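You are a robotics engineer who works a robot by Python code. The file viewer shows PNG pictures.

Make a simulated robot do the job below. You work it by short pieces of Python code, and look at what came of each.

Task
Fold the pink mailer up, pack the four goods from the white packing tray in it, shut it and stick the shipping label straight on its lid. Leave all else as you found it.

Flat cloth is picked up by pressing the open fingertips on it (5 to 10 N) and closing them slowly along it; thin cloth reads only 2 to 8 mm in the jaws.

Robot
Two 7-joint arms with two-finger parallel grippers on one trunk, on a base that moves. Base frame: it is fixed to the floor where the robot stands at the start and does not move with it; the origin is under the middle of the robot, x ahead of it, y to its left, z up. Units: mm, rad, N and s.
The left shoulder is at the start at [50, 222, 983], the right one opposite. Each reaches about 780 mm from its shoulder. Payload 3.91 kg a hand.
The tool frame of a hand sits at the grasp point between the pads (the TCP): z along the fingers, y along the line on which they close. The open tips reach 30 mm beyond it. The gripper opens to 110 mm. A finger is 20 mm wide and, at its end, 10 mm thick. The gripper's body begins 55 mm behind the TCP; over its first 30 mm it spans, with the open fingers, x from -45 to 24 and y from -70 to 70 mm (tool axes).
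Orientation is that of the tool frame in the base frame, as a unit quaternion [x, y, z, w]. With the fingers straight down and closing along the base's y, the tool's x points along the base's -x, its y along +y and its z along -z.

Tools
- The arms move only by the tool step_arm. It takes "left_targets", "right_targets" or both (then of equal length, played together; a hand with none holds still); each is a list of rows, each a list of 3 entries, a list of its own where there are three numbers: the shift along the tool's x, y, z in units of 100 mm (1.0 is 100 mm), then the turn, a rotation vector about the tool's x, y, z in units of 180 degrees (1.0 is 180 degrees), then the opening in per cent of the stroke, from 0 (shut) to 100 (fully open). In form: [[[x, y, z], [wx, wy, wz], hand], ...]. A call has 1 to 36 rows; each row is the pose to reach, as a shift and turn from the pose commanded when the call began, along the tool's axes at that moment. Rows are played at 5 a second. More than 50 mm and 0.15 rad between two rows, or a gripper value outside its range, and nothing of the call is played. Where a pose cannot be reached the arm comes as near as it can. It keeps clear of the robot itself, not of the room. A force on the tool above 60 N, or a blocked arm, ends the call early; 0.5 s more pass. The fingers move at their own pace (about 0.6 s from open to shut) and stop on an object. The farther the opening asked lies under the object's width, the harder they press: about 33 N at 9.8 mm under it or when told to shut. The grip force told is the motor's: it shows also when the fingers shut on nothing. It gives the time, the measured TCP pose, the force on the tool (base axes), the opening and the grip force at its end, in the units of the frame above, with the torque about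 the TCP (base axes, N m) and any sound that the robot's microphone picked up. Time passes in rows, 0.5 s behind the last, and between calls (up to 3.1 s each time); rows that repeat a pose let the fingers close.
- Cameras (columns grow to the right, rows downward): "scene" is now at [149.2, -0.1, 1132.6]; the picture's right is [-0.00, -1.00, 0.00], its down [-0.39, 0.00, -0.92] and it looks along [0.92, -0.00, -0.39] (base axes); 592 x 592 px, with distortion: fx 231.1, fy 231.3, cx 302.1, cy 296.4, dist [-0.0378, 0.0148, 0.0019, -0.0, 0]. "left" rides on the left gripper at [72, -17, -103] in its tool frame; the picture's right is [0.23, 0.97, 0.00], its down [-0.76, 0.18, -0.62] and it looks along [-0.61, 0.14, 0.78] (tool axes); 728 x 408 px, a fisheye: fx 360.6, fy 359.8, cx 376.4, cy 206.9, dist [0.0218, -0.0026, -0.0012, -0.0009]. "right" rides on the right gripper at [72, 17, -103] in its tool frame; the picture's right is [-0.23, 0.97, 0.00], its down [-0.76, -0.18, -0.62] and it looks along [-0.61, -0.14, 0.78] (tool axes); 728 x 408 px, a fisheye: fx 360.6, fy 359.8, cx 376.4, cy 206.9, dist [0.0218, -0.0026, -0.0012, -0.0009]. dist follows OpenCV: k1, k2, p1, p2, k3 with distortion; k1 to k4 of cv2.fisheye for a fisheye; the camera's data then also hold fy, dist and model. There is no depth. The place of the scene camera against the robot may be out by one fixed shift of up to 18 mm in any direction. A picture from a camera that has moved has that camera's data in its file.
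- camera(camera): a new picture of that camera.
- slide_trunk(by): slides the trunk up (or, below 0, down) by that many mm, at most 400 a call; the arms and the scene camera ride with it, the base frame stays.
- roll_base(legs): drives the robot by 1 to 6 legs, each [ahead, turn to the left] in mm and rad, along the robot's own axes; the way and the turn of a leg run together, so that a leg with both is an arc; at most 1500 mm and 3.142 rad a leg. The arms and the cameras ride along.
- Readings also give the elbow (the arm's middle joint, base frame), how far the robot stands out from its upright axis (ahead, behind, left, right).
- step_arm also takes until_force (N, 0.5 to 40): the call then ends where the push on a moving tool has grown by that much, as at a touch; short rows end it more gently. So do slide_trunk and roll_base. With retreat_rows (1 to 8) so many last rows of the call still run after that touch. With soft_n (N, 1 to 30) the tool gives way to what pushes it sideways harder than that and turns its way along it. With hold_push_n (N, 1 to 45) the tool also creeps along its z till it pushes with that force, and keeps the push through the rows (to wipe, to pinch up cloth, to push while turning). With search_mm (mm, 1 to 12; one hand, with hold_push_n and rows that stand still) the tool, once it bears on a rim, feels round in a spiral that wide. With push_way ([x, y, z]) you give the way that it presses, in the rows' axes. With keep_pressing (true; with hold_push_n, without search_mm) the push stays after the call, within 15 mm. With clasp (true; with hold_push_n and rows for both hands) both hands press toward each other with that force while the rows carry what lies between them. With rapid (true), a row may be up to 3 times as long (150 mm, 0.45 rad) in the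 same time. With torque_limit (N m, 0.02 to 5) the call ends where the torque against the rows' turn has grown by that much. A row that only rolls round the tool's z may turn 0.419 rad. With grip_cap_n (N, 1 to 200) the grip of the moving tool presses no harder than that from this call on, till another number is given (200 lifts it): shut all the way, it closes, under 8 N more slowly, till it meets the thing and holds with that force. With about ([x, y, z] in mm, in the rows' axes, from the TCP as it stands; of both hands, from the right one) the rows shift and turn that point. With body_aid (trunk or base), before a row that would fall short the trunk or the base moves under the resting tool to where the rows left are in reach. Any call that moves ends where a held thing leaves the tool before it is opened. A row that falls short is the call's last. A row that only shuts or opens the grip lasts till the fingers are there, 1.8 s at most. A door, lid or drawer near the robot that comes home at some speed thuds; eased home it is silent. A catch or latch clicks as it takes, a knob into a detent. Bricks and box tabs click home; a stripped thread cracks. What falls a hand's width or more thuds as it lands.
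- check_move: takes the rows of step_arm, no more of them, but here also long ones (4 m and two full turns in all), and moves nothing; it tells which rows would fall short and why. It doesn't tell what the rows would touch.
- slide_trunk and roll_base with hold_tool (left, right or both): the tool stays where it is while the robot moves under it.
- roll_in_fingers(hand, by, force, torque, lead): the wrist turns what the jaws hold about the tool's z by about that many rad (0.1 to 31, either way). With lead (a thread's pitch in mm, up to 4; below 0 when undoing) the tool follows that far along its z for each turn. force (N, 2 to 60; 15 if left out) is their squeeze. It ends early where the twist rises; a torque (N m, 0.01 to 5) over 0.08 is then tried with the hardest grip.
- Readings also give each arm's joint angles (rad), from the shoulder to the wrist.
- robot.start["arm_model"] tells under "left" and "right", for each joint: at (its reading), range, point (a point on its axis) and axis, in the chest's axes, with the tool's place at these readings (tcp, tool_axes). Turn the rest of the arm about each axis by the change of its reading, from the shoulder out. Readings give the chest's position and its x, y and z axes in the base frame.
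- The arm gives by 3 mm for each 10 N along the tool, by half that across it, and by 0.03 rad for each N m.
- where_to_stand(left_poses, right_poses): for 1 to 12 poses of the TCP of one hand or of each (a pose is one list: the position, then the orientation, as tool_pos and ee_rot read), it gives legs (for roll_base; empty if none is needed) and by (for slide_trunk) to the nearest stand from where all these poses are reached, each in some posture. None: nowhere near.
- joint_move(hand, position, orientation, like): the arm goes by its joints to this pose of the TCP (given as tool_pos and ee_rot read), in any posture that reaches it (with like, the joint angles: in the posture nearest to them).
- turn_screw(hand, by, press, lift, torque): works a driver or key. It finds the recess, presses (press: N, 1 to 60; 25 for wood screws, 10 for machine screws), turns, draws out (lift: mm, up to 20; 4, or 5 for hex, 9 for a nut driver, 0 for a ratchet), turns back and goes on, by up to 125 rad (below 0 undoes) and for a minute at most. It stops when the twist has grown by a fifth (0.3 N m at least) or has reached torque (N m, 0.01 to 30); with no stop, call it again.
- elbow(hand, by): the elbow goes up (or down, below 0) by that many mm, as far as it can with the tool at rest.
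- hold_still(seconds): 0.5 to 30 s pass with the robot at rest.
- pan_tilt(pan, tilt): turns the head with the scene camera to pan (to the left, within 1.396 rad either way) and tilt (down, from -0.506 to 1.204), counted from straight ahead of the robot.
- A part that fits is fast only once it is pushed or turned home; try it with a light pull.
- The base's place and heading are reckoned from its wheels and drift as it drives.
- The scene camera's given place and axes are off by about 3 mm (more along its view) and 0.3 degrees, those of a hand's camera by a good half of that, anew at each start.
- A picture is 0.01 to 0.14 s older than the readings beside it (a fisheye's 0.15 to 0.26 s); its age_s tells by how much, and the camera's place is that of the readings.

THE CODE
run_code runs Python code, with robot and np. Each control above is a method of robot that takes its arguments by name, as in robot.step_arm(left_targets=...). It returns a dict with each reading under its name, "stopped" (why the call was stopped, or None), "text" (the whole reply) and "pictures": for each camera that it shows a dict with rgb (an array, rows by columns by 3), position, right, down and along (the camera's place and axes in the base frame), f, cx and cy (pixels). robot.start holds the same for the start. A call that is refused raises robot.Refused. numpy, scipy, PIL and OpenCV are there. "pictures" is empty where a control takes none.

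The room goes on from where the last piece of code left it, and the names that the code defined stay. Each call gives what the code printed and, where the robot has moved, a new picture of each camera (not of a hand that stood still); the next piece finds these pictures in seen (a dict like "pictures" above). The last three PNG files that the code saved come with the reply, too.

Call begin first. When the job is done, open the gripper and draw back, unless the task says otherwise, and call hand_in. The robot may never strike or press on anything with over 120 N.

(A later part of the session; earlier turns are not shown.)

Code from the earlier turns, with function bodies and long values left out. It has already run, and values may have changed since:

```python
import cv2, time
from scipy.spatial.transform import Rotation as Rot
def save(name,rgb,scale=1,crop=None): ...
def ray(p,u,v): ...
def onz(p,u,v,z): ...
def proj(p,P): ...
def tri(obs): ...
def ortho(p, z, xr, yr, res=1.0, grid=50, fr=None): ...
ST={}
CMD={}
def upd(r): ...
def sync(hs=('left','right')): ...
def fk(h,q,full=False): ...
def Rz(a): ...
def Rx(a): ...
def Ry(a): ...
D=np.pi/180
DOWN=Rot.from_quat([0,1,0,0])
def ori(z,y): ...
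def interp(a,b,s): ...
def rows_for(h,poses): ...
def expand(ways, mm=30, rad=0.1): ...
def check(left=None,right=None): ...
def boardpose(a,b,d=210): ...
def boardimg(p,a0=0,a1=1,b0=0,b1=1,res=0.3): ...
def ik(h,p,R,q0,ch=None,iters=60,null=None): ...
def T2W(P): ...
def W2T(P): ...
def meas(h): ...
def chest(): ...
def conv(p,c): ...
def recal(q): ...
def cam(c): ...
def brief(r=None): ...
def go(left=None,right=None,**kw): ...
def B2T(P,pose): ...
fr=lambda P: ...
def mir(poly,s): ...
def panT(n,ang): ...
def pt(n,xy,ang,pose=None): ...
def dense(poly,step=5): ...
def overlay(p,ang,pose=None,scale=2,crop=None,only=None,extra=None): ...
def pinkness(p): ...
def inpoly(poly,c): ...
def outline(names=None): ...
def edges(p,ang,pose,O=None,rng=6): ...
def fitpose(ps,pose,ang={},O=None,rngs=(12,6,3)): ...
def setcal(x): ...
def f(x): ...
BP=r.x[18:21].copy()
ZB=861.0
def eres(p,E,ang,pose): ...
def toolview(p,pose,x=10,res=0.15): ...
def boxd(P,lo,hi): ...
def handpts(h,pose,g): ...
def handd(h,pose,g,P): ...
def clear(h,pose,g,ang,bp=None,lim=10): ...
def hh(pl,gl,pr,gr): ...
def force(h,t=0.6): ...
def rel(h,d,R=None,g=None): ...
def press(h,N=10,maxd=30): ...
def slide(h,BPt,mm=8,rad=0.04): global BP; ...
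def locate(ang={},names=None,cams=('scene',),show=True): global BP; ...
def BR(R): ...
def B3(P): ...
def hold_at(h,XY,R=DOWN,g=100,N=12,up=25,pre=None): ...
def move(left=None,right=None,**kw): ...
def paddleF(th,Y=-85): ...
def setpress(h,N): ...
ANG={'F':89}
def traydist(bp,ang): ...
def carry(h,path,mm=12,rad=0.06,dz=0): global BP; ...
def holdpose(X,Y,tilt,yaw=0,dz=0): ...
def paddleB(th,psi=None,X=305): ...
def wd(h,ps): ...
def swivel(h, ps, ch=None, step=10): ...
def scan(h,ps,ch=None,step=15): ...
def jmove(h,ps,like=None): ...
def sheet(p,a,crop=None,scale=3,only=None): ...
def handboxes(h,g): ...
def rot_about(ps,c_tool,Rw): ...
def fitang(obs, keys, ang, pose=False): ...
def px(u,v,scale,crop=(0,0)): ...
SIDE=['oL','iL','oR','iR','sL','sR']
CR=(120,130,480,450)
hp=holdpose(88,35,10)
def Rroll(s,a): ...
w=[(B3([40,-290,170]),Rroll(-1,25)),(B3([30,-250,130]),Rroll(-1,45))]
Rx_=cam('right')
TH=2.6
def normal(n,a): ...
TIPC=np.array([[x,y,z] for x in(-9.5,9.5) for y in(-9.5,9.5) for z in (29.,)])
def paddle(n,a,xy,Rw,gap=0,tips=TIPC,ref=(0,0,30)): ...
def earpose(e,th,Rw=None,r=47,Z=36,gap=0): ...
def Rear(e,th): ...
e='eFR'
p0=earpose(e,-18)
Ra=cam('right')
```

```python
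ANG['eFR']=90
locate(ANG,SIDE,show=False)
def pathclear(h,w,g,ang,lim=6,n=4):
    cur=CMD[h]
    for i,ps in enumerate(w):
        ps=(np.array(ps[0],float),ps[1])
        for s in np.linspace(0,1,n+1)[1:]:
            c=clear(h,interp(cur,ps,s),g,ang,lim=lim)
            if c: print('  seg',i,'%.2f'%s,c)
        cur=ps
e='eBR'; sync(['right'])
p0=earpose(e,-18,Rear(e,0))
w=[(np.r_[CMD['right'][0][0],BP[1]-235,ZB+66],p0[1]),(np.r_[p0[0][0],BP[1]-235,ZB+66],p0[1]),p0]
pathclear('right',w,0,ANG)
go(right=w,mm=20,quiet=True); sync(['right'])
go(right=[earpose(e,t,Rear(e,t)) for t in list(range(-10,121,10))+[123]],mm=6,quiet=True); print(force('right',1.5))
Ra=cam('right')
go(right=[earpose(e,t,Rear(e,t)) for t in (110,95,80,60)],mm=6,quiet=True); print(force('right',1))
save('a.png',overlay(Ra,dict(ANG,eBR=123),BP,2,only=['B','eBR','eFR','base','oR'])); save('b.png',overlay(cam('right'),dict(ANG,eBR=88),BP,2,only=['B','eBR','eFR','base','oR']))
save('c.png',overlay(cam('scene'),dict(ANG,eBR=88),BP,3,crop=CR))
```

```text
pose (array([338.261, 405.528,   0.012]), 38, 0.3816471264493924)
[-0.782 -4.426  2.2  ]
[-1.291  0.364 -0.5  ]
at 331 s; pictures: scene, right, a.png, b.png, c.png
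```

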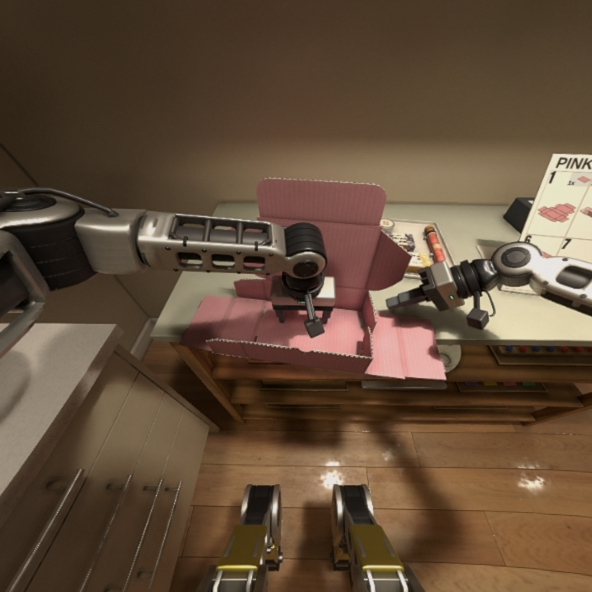

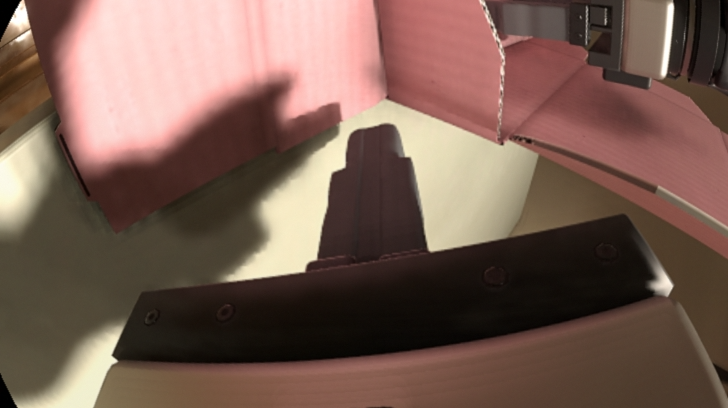

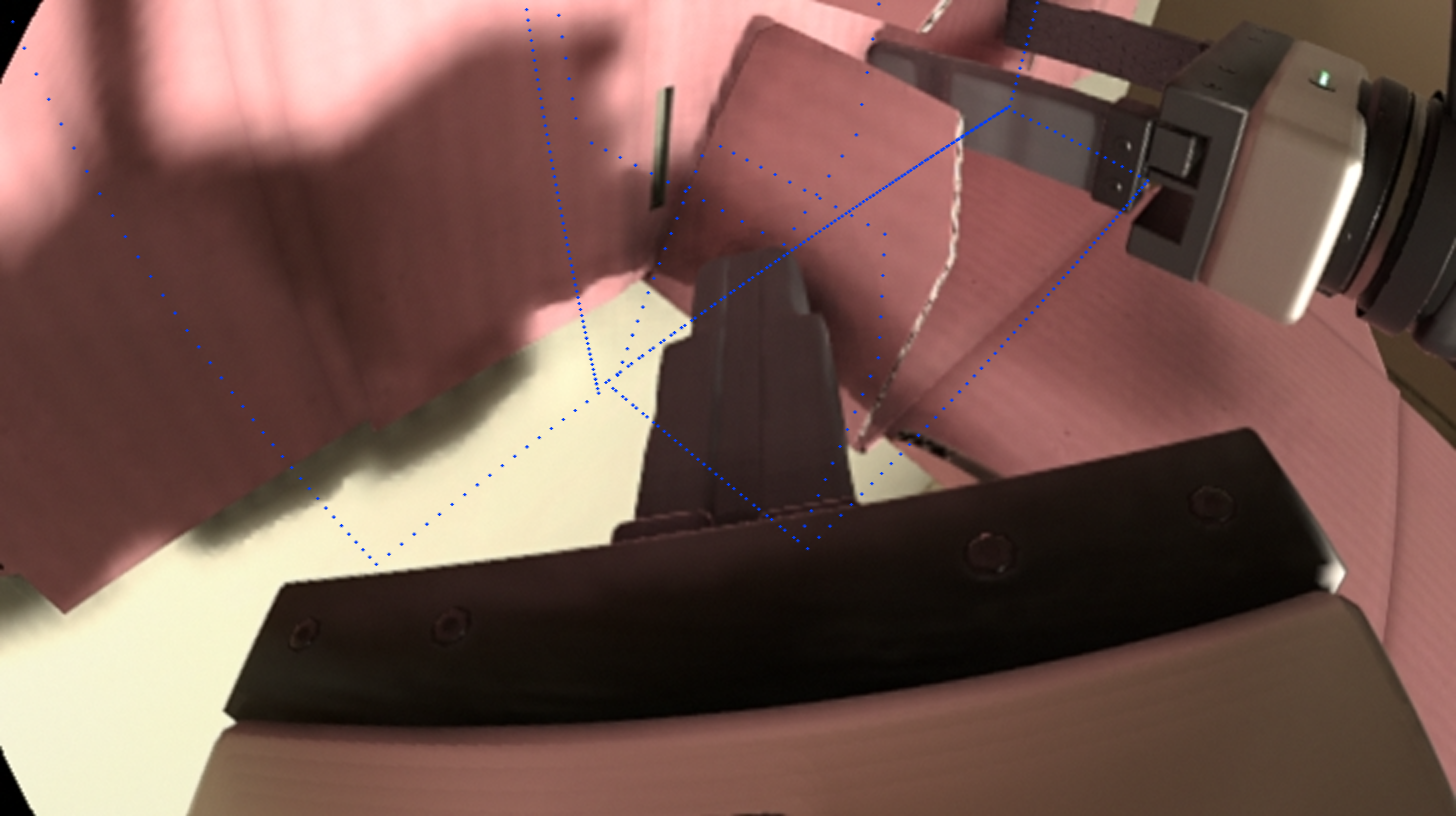

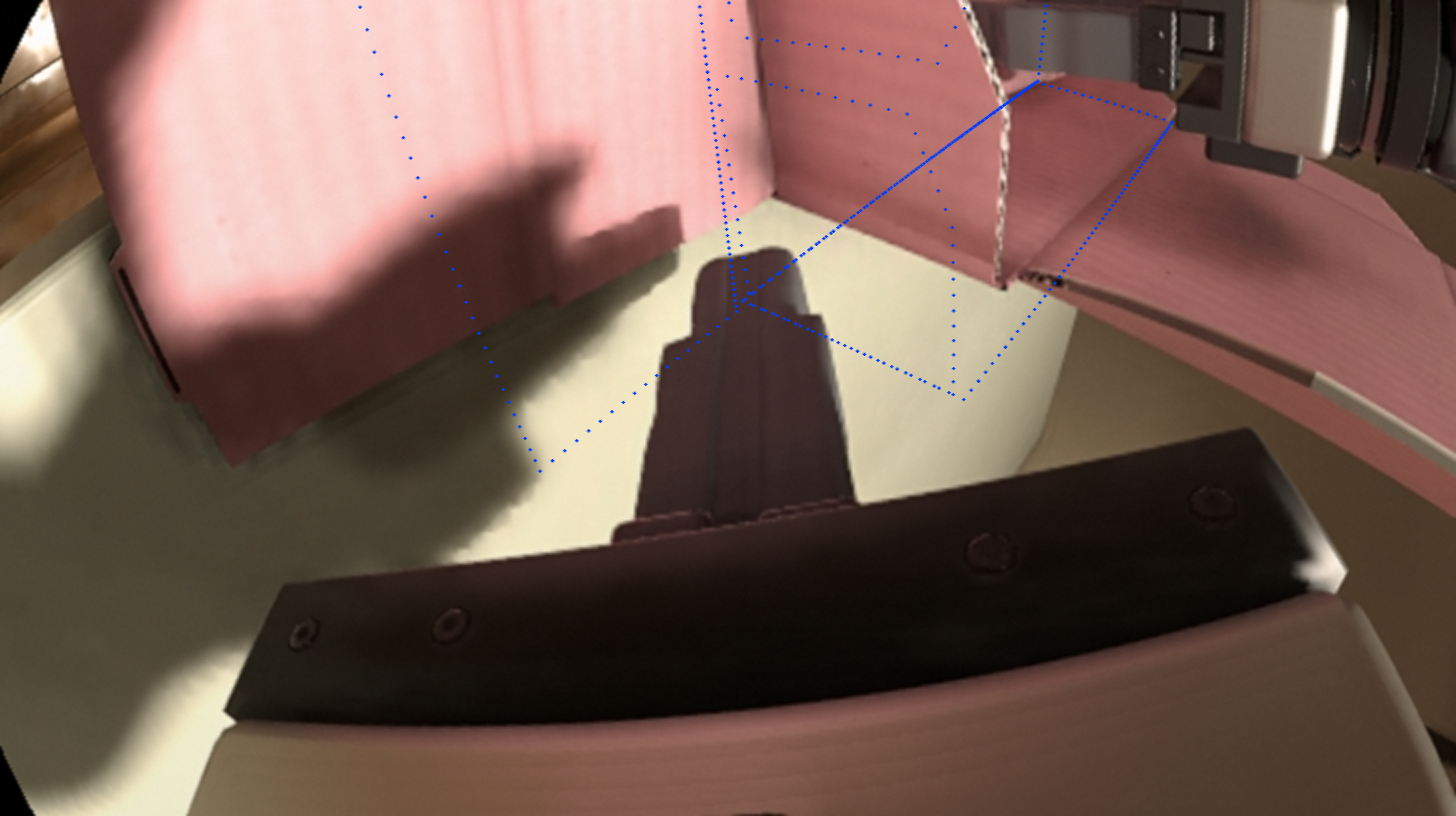

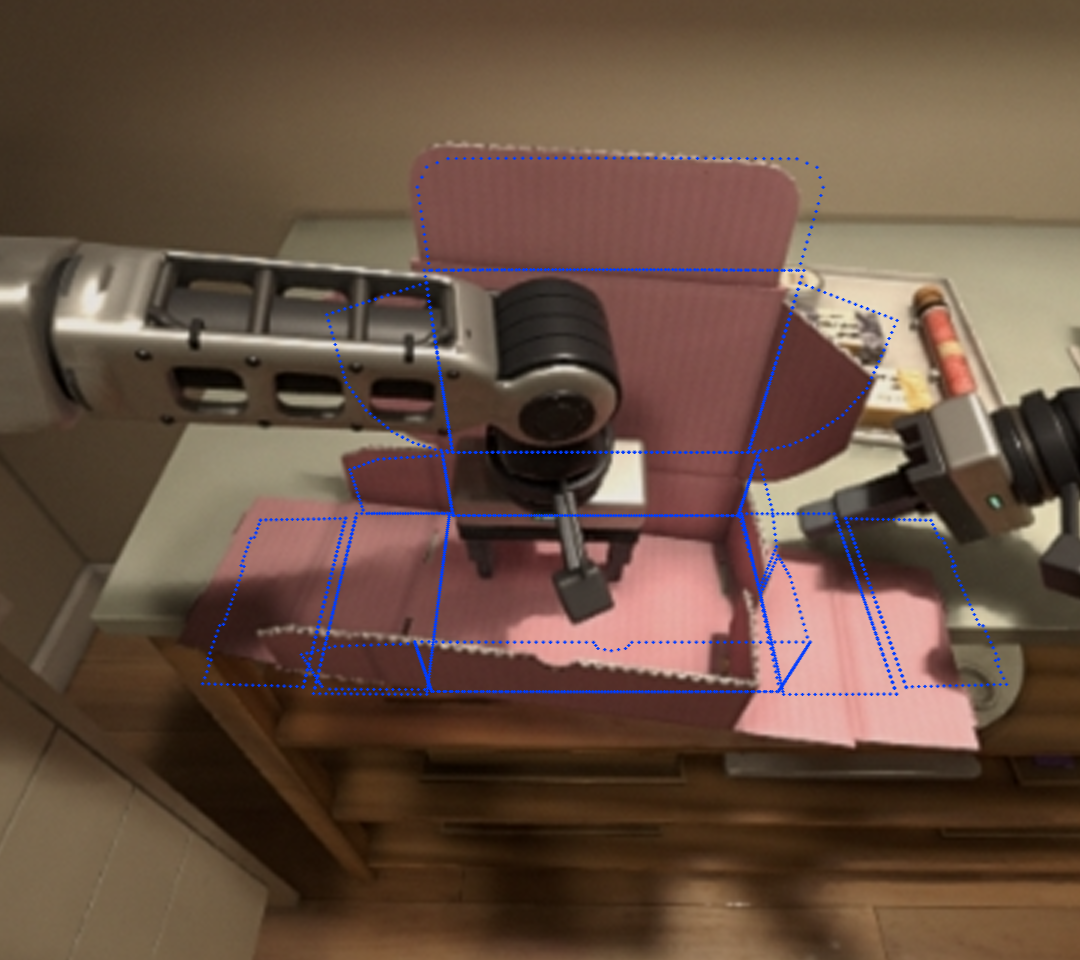

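```python
BP=np.array([333,425,-0.13]); ANG.update(eBR=90)
locate(ANG,SIDE,show=False)
go(right=[(B3([70,-230,120]),Rroll(-1,35))],quiet=True); upd(robot.hold_still(seconds=0.5)); brief()
Rx_=cam('right'); Sx=cam('scene')
print(fitpose([Rx_,Sx],BP,ANG,outline(SIDE)))
save('a.png',overlay(Rx_,ANG,BP,2)); save('b.png',overlay(Sx,ANG,BP,3,crop=CR))
```

```text
pose (array([334.172, 435.092,  -0.102]), 29, 0.29702642573709814)
  ! right off cmd by [-1.7 -1.9  1.8] mm 0.009 rad
t=332.5 stopped=None
  l p=[427.7, 443.4, 894.0] F=[-5.0, 9.3, 27.0] T=[0.01, 0.29, -0.27] w=82.5 gf=1.1 q=[1.43, 0.28, -1.75, 1.68, 1.23, -1.35, 1.43]
  r p=[379.0, 197.6, 982.8] F=[1.0, -0.3, -0.1] T=[-0.03, 0.01, 0.02] w=0.0 gf=23.9 q=[1.1, 1.34, -1.21, 2.04, 1.9, -1.11, 0.68]
(array([329.138, 441.026,  -0.129]), 56, 0.7390404712128865)
at 332 s; pictures: scene, right, a.png, b.png
```

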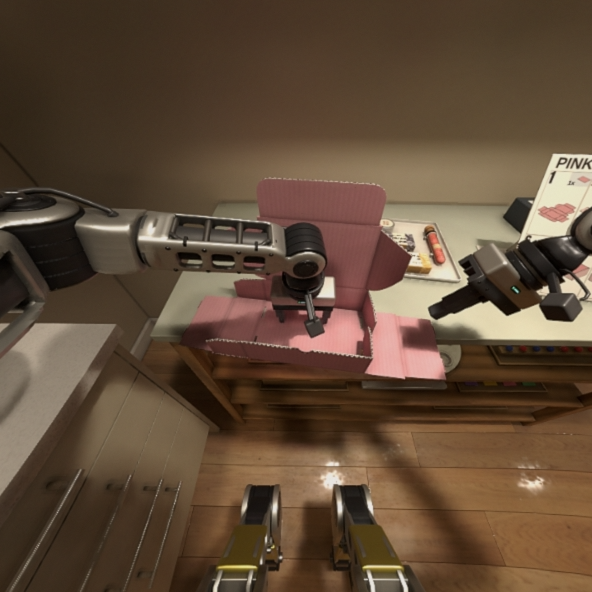

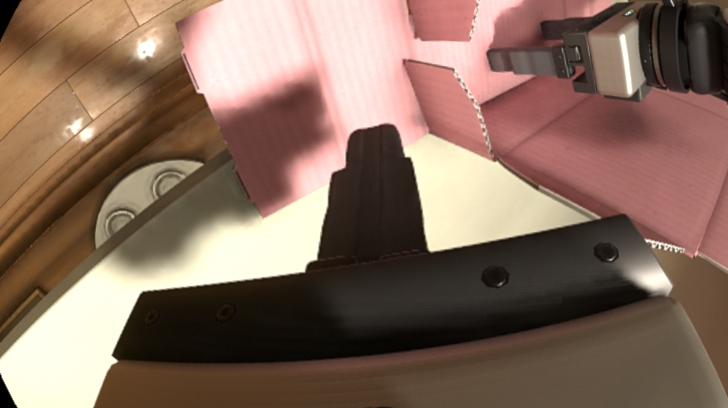

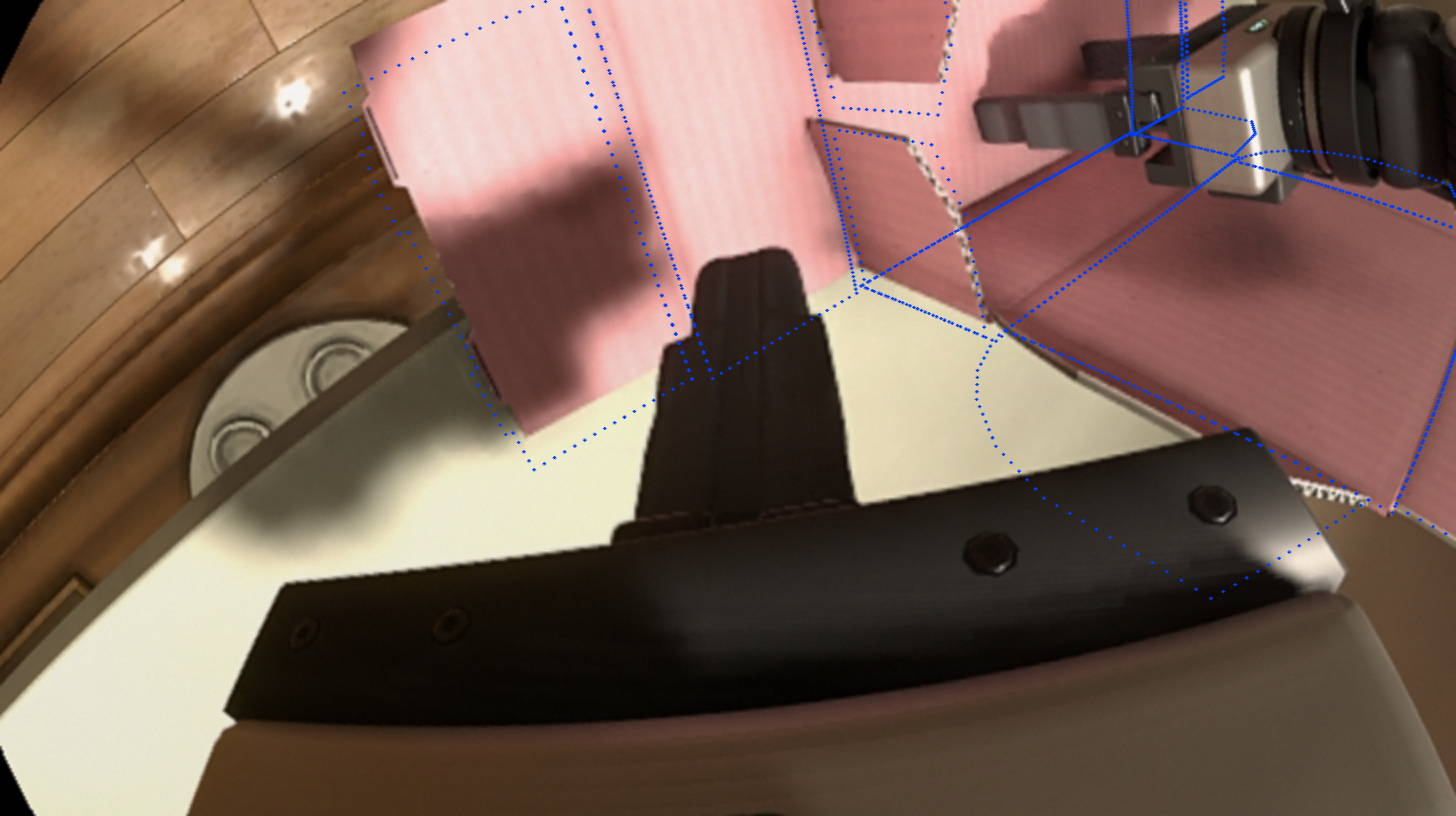

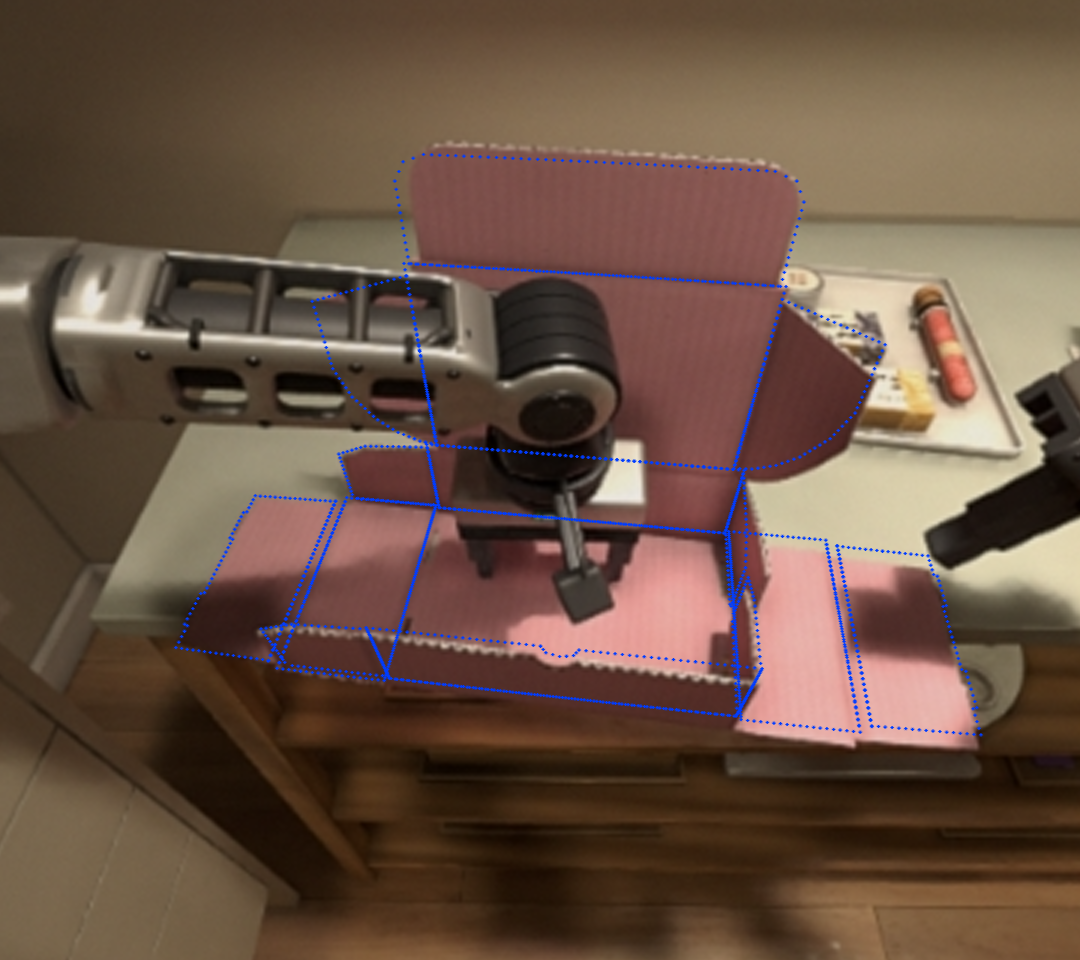

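```python
c=CR[:2]; s3=lambda u,v:px(u,v,3,CR[:2]); s2=lambda u,v:px(u,v,2)
obs=[(Sx,'iR',(4.5,-264),s3(977,748)),(Sx,'oR',(-2,-189),s3(856,746)),(Sx,'iL',(4.5,264),s3(180,641)),(Sx,'iL',(144,264),s3(259,498)),
(Rx_,'iR',(4.5,-264),s2(352,46)),(Rx_,'iR',(144,-264),s2(527,435)),(Rx_,'base',(150,-115),s2(857,266)),
(Rx_,'lid',(364,-105),s2(1390,512)),(Sx,'lid',(364,-105),s3(783,287)),(Sx,'lid',(364,105),s3(412,263)),(Rx_,'B',(219.6,-112),s2(985,320)),
(Sx,'dR',(335,-166),s3(870,378)),(Rx_,'eBR',(202,-182),s2(910,140)),(Rx_,'eBR',(155,-182),s2(808,120)),(Rx_,'eFR',(-53.4,-182),s2(942,82)),(Rx_,'eFR',(-7,-182),s2(832,78)),(Sx,'F',(-70,-112),s3(757,684))]
keys=['B','lid','dR','eBR','eFR','F']
x=fitang(obs,keys,ANG,pose=True); ANG.update(zip(keys,x)); BP=x[len(keys):]
save('a.png',overlay(Rx_,ANG,BP,2)); save('b.png',overlay(Sx,ANG,BP,3,crop=CR))
```

```text
{'B': np.float64(89.3), 'lid': np.float64(-1.6), 'dR': np.float64(36.7), 'eBR': np.float64(76.9), 'eFR': np.float64(86.6), 'F': np.float64(85.6)} [328.436 441.167  -0.128] res [ 0.   2.  -0.8  0.7 -3.8  1.7 -1.9 -1.  -3.6 -2.2 -1.8  2.  -0.6  2.4  0.7  0.1 -0.2 -0.7 -2.7 -2.   4.6  0.1 -0.1 -0.1 -1.7 -0.3  2.1  0.9 -3.2  0.2  4.
  2.4 -1.6  0.5]
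at 332 s; pictures: a.png, b.png
```

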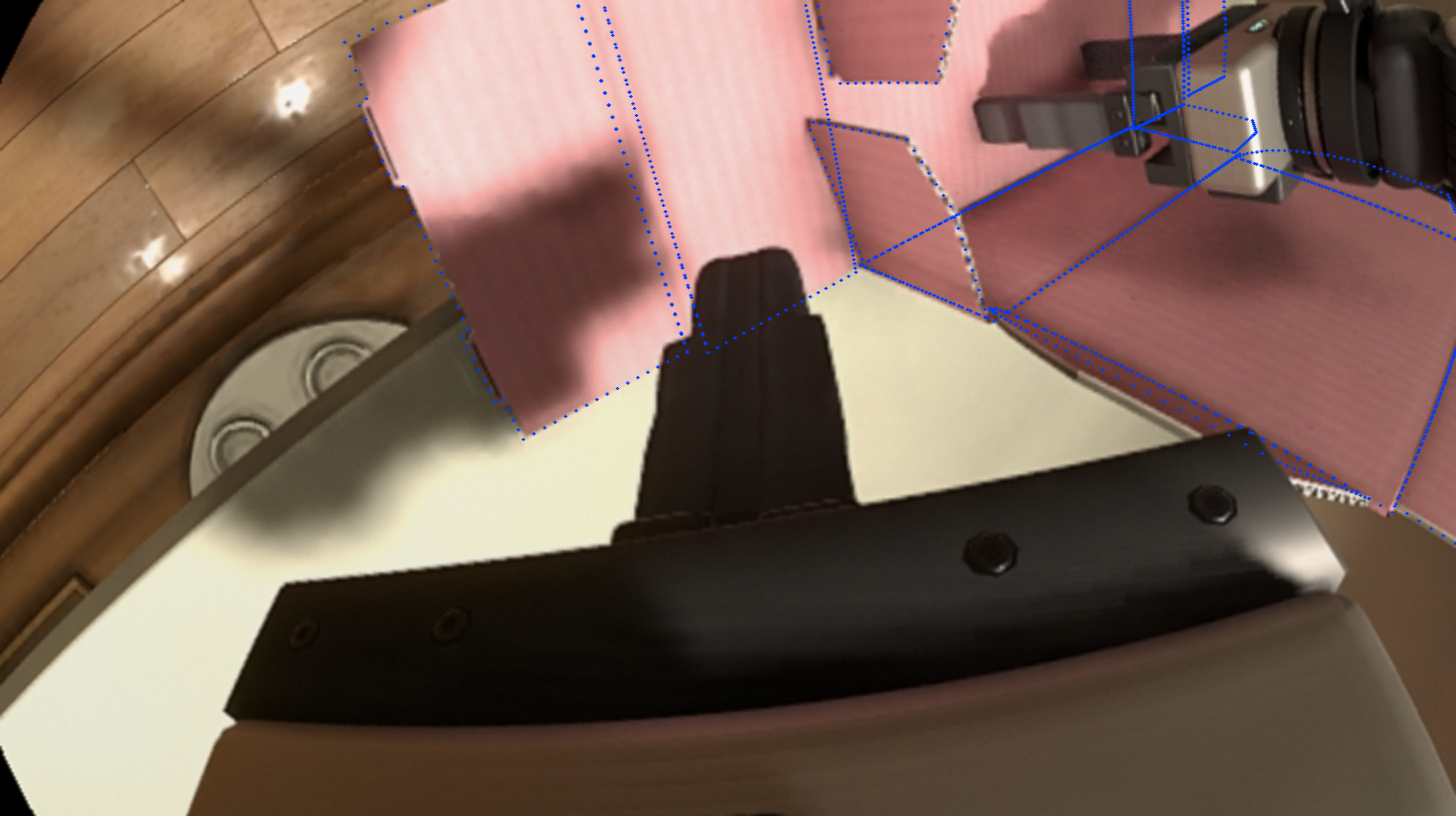

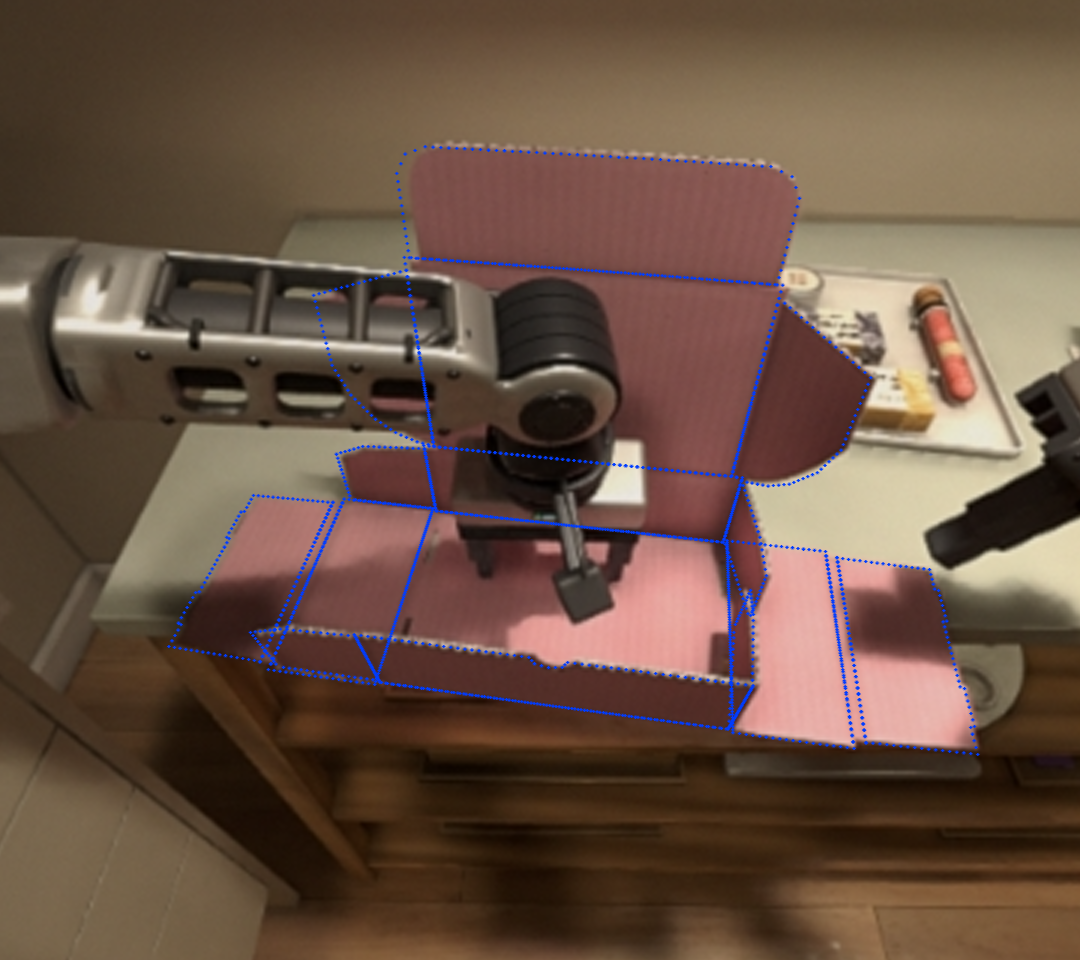

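```python
def drawhand(im,p,h,scale,crop=(0,0),parts=None,col=(0,255,0),pose=None,g=None):
    pose=pose or meas(h); g=ST[h+'_grip_width']/1.1 if g is None else g; im=np.ascontiguousarray(im)
    for k,(lo,hi) in handboxes(h,g).items():
        if parts and k not in parts: continue
        V=np.array([[x,y,z] for x in(lo[0],hi[0]) for y in(lo[1],hi[1]) for z in(lo[2],hi[2])],float)
        uv=(proj(p,pose[1].apply(V)+pose[0])-np.array(crop[:2])+0.5)*scale-0.5
        for i in range(8):
            for b in(1,2,4):
                if not i&b: cv2.line(im,tuple(uv[i].round().astype(int).tolist()),tuple(uv[i|b].round().astype(int).tolist()),col,1,cv2.LINE_AA)
    return im
upd(robot.hold_still(seconds=0.5)); Sx=cam('scene')
cr=(400,220,592,350); im=overlay(Sx,ANG,BP,6,crop=cr,only=[]); save('a.png',drawhand(im,Sx,'right',6,cr))
cr=(240,210,400,350); im=overlay(Sx,ANG,BP,6,crop=cr,only=[]); save('b.png',drawhand(im,Sx,'left',6,cr))
Rx_=cam('right'); save('c.png',drawhand(overlay(Rx_,ANG,BP,2,only=[]),Rx_,'left',2))
```

```text
at 333 s; pictures: scene, a.png, b.png, c.png
```

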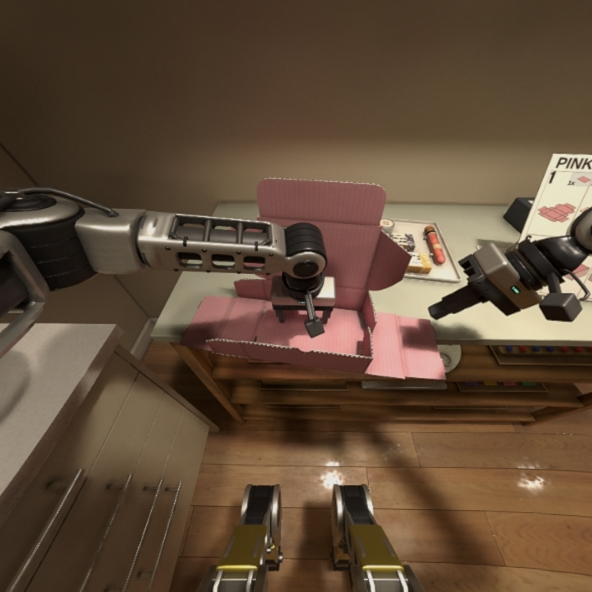

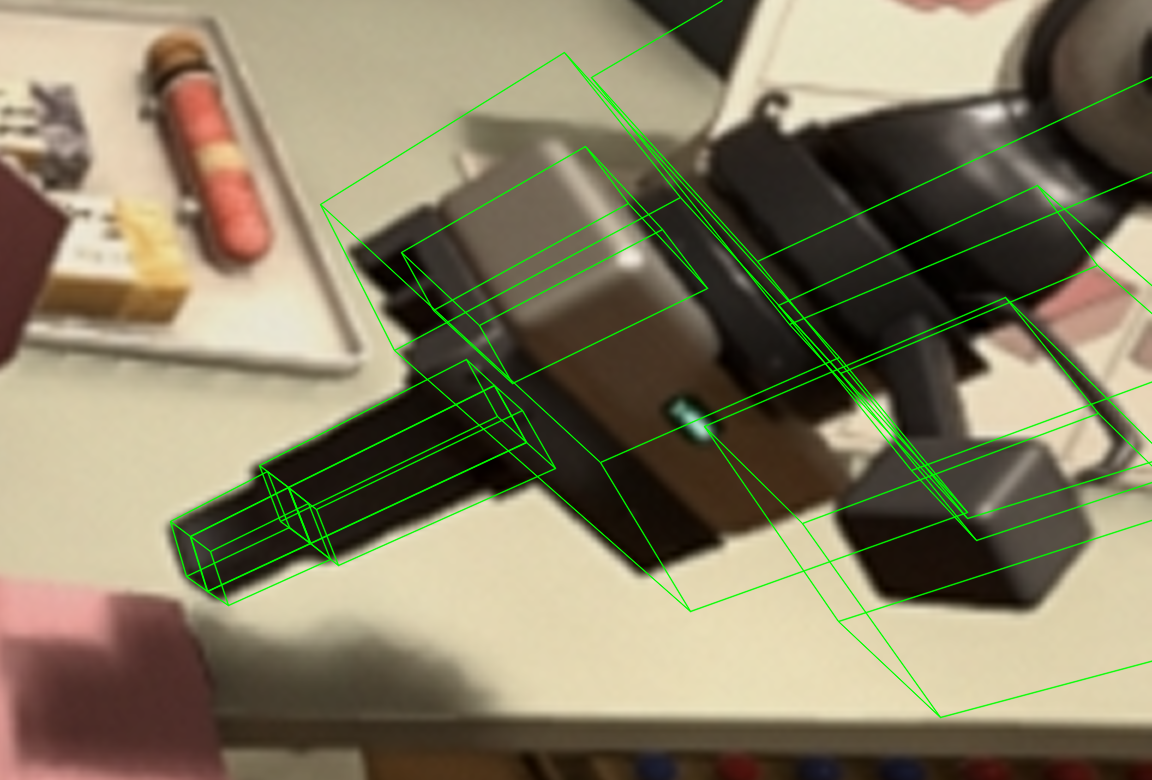

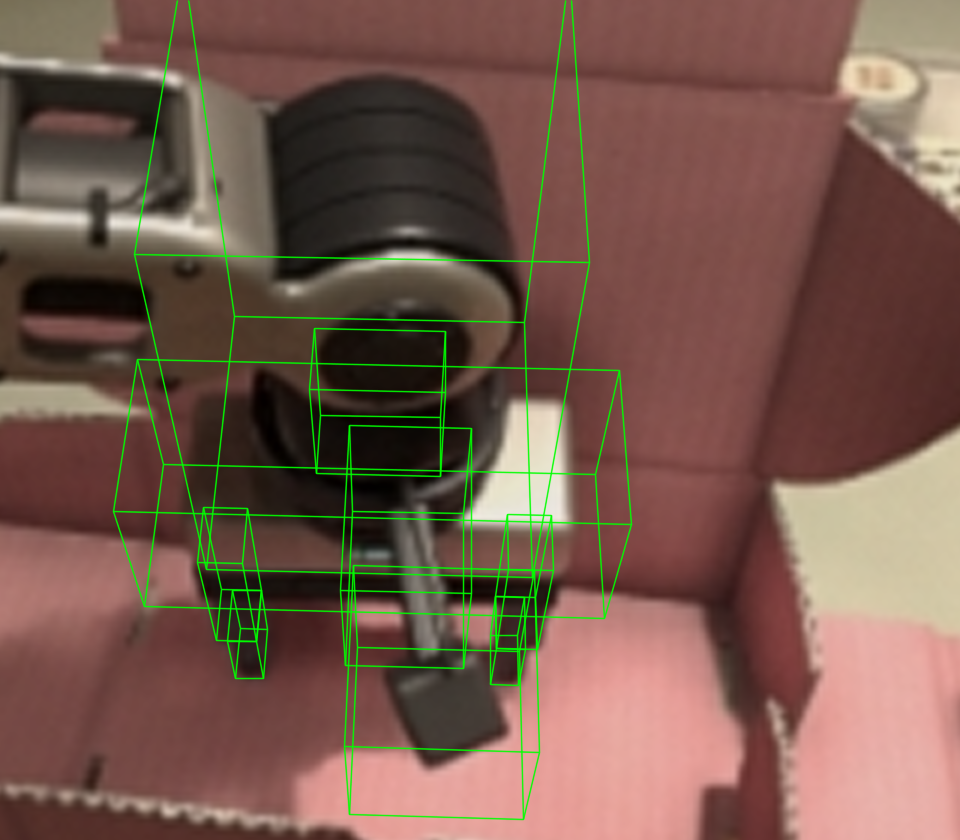

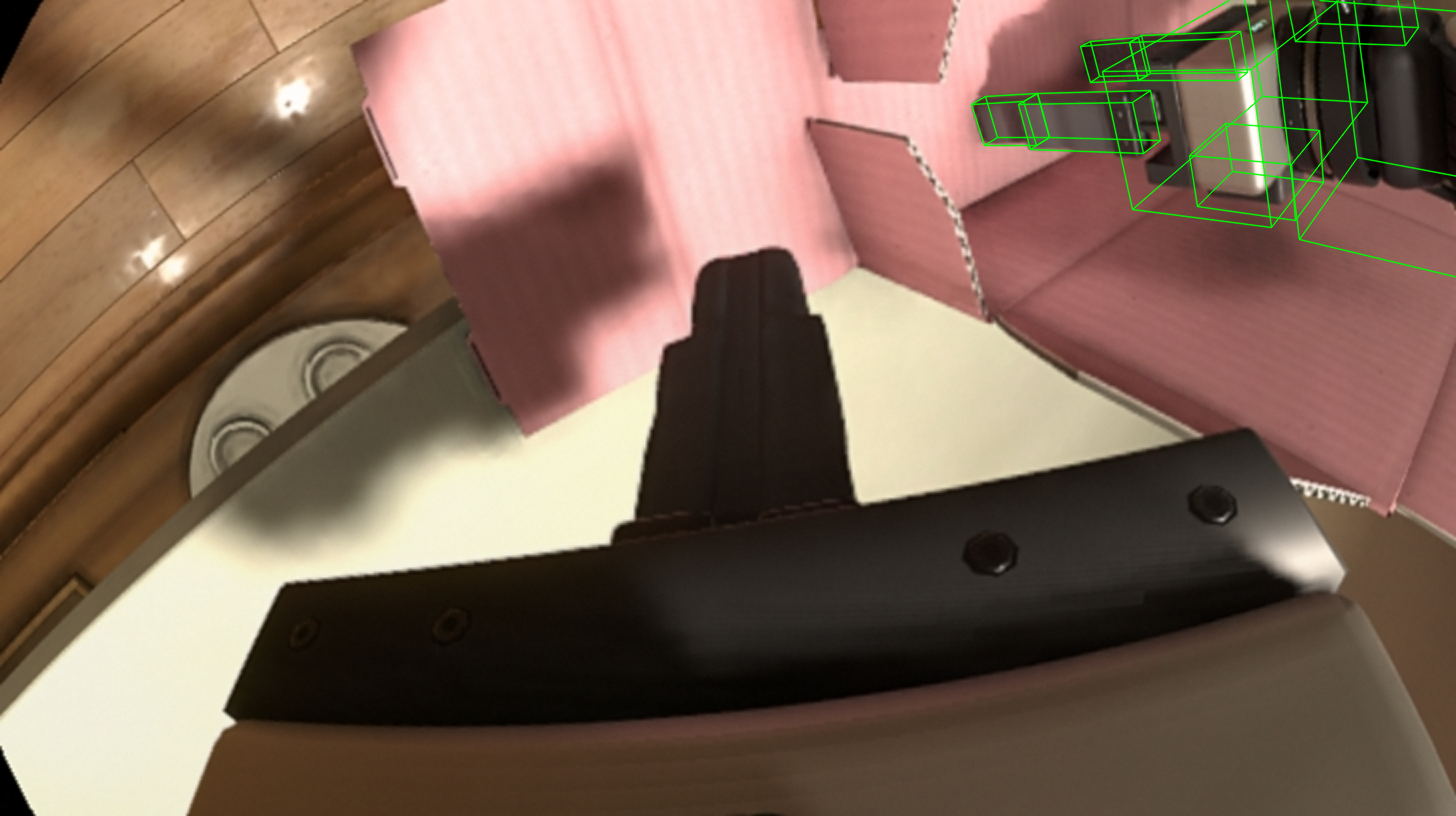

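```python
def handboxes(h,g):
    w=g*0.55; s=-1 if h=='left' else 1
    return {'tip+':([-10,w,0],[10,w+10,30]),'tip-':([-10,-w-10,0],[10,-w,30]),'f+':([-11,w,-55],[11,w+15,0]),'f-':([-11,-w-15,-55],[11,-w,0]),
     'body':([-26,-max(62,w+16),-105],[26,max(62,w+16),-55]),'bump':([-47,-20,-100],[-24,20,-55]),'wrist':([-40,-40,-230],[40,40,-105]),'cam':([57,s*19-20,-132],[99,s*19+20,-92]),'brk':([24,s*10-12,-150],[70,s*10+12,-110])}
def relieve(h,n=3):
    for i in range(n):
        F=force(h,0.5); T=W2T(ST[h+'_wrist_torque'])
        if np.hypot(F[0],F[1])<2 and abs(T[2])<0.08: break
        import io,contextlib
        with contextlib.redirect_stdout(io.StringIO()):
            move(**{h:[(CMD[h][0]+np.r_[np.clip(F[:2]*0.15,-2,2),0],Rz(np.clip(T[2]*0.03,-0.01,0.01))*CMD[h][1])]},quiet=True)
    print('relieved',h,force(h,0.5),W2T(ST[h+'_wrist_torque']))
def firm(h,N):
    import io,contextlib
    with contextlib.redirect_stdout(io.StringIO()):
        press(h,12); setpress(h,N)
    relieve(h)
go(left=[(meas('left')[0]+[0,0,6],CMD['left'][1])],mm=5,quiet=True); sync(['left'])
BP=np.array([328.5,439,-0.128])
hp=holdpose(98,38,14); print(clear('left',hp,80,ANG,lim=30),hp[0])
go(left=[(hp[0]+[0,0,8],hp[1],80)],mm=8,quiet=True); sync(['left']); firm('left',35)
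def pinchpose(n,a,xy,zdir,ysign=1):
    R,_=panT(n,a); Rw=BR(Rot.from_matrix(R)*ori(zdir,[0,0,ysign])); C=pt(n,[xy[0],xy[1],0.],a)
    return C-Rw.apply([0,0,30]),Rw
def dpose(al,back=0,ys=1): 
    ps=pinchpose('dR',dict(ANG,dR=al),(300,-118),(-0.45,0.9,0),ys); return ps[0]-ps[1].apply([0,0,back]),ps[1]
for ys in(1,-1): print(ys,dpose(37,0,ys)[1].as_matrix()[:,0])
for al,b in((37,70),(37,0),(0,0),(-25,0)):
    ps=dpose(al,b,-1); print(ps[0],wd('right',ps),clear('right',ps,30,dict(ANG,dR=al),lim=20),hh(meas('left'),80,ps,30).round())
```

```text
['base/tip+:1', 'lid/bump:20', 'oL/tip+:23', 'table:3'] [431.05  464.115 893.544]
relieved left [-1.12   2.128 31.3  ] [-0.001  0.112  0.04 ]
1 [-0.348 -0.315 -0.883]
-1 [0.348 0.315 0.883]
[ 396.448  241.925 1059.668] (array([ 281.,  120., 1149.]), 248) ['dR/tip-:20'] 134.0
[ 438.936  286.872 1026.888] (array([ 324.,  165., 1116.]), 284) ['lid/tip-:19', 'dR/f-:16'] 80.0
[ 461.741  275.824 1025.931] (array([ 443.,  107., 1111.]), 411) ['lid/tip+:19', 'dR/tip+:16'] 96.0
[ 478.955  277.383 1025.258] (array([ 534.,  115., 1107.]), 497) ['lid/tip-:19', 'dR/f-:16'] 107.0
at 347 s; pictures: scene, left
```

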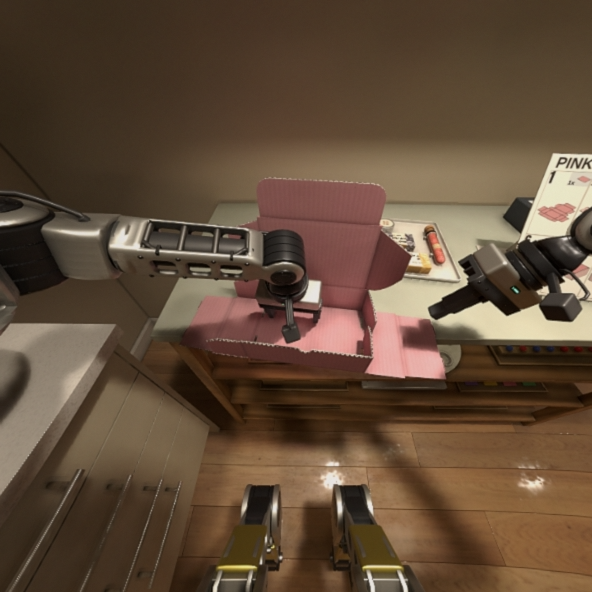

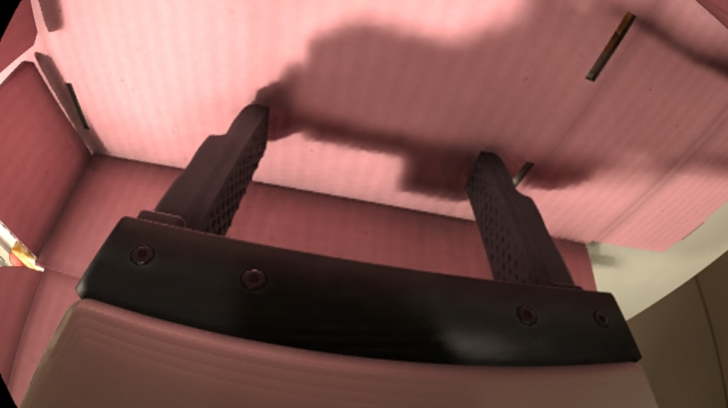

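```python
sync(['right']); pre=dpose(37,70,-1)
w=[([400,180,1040],CMD['right'][1]),([420,200,1070],pre[1],35),(pre[0],pre[1],35)]
pathclear('right',w,35,ANG)
print(check(right=w+[dpose(a,0,-1) for a in(37,15,0,-25)]))
go(right=w); upd(robot.hold_still(seconds=0.5))
Rx_=cam('right'); save('a.png',overlay(Rx_,ANG,BP,2))
```

```text
True
  ! right off cmd by [ 3.  -7.8  1.8] mm 0.060 rad
t=355.1 stopped=None
  l p=[431.6, 463.9, 892.6] F=[-0.6, 2.3, 31.2] T=[-0.09, 0.09, 0.01] w=87.3 gf=0.0 q=[1.35, 0.37, -1.75, 1.75, 1.06, -1.29, 1.34]
  r p=[399.4, 234.1, 1061.5] F=[0.7, 0.2, 0.9] T=[0.03, 0.02, 0.01] w=38.0 gf=0.0 q=[1.36, 1.53, -1.62, 2.33, 1.54, -0.3, 3.03]
at 356 s; pictures: scene, right, a.png
```

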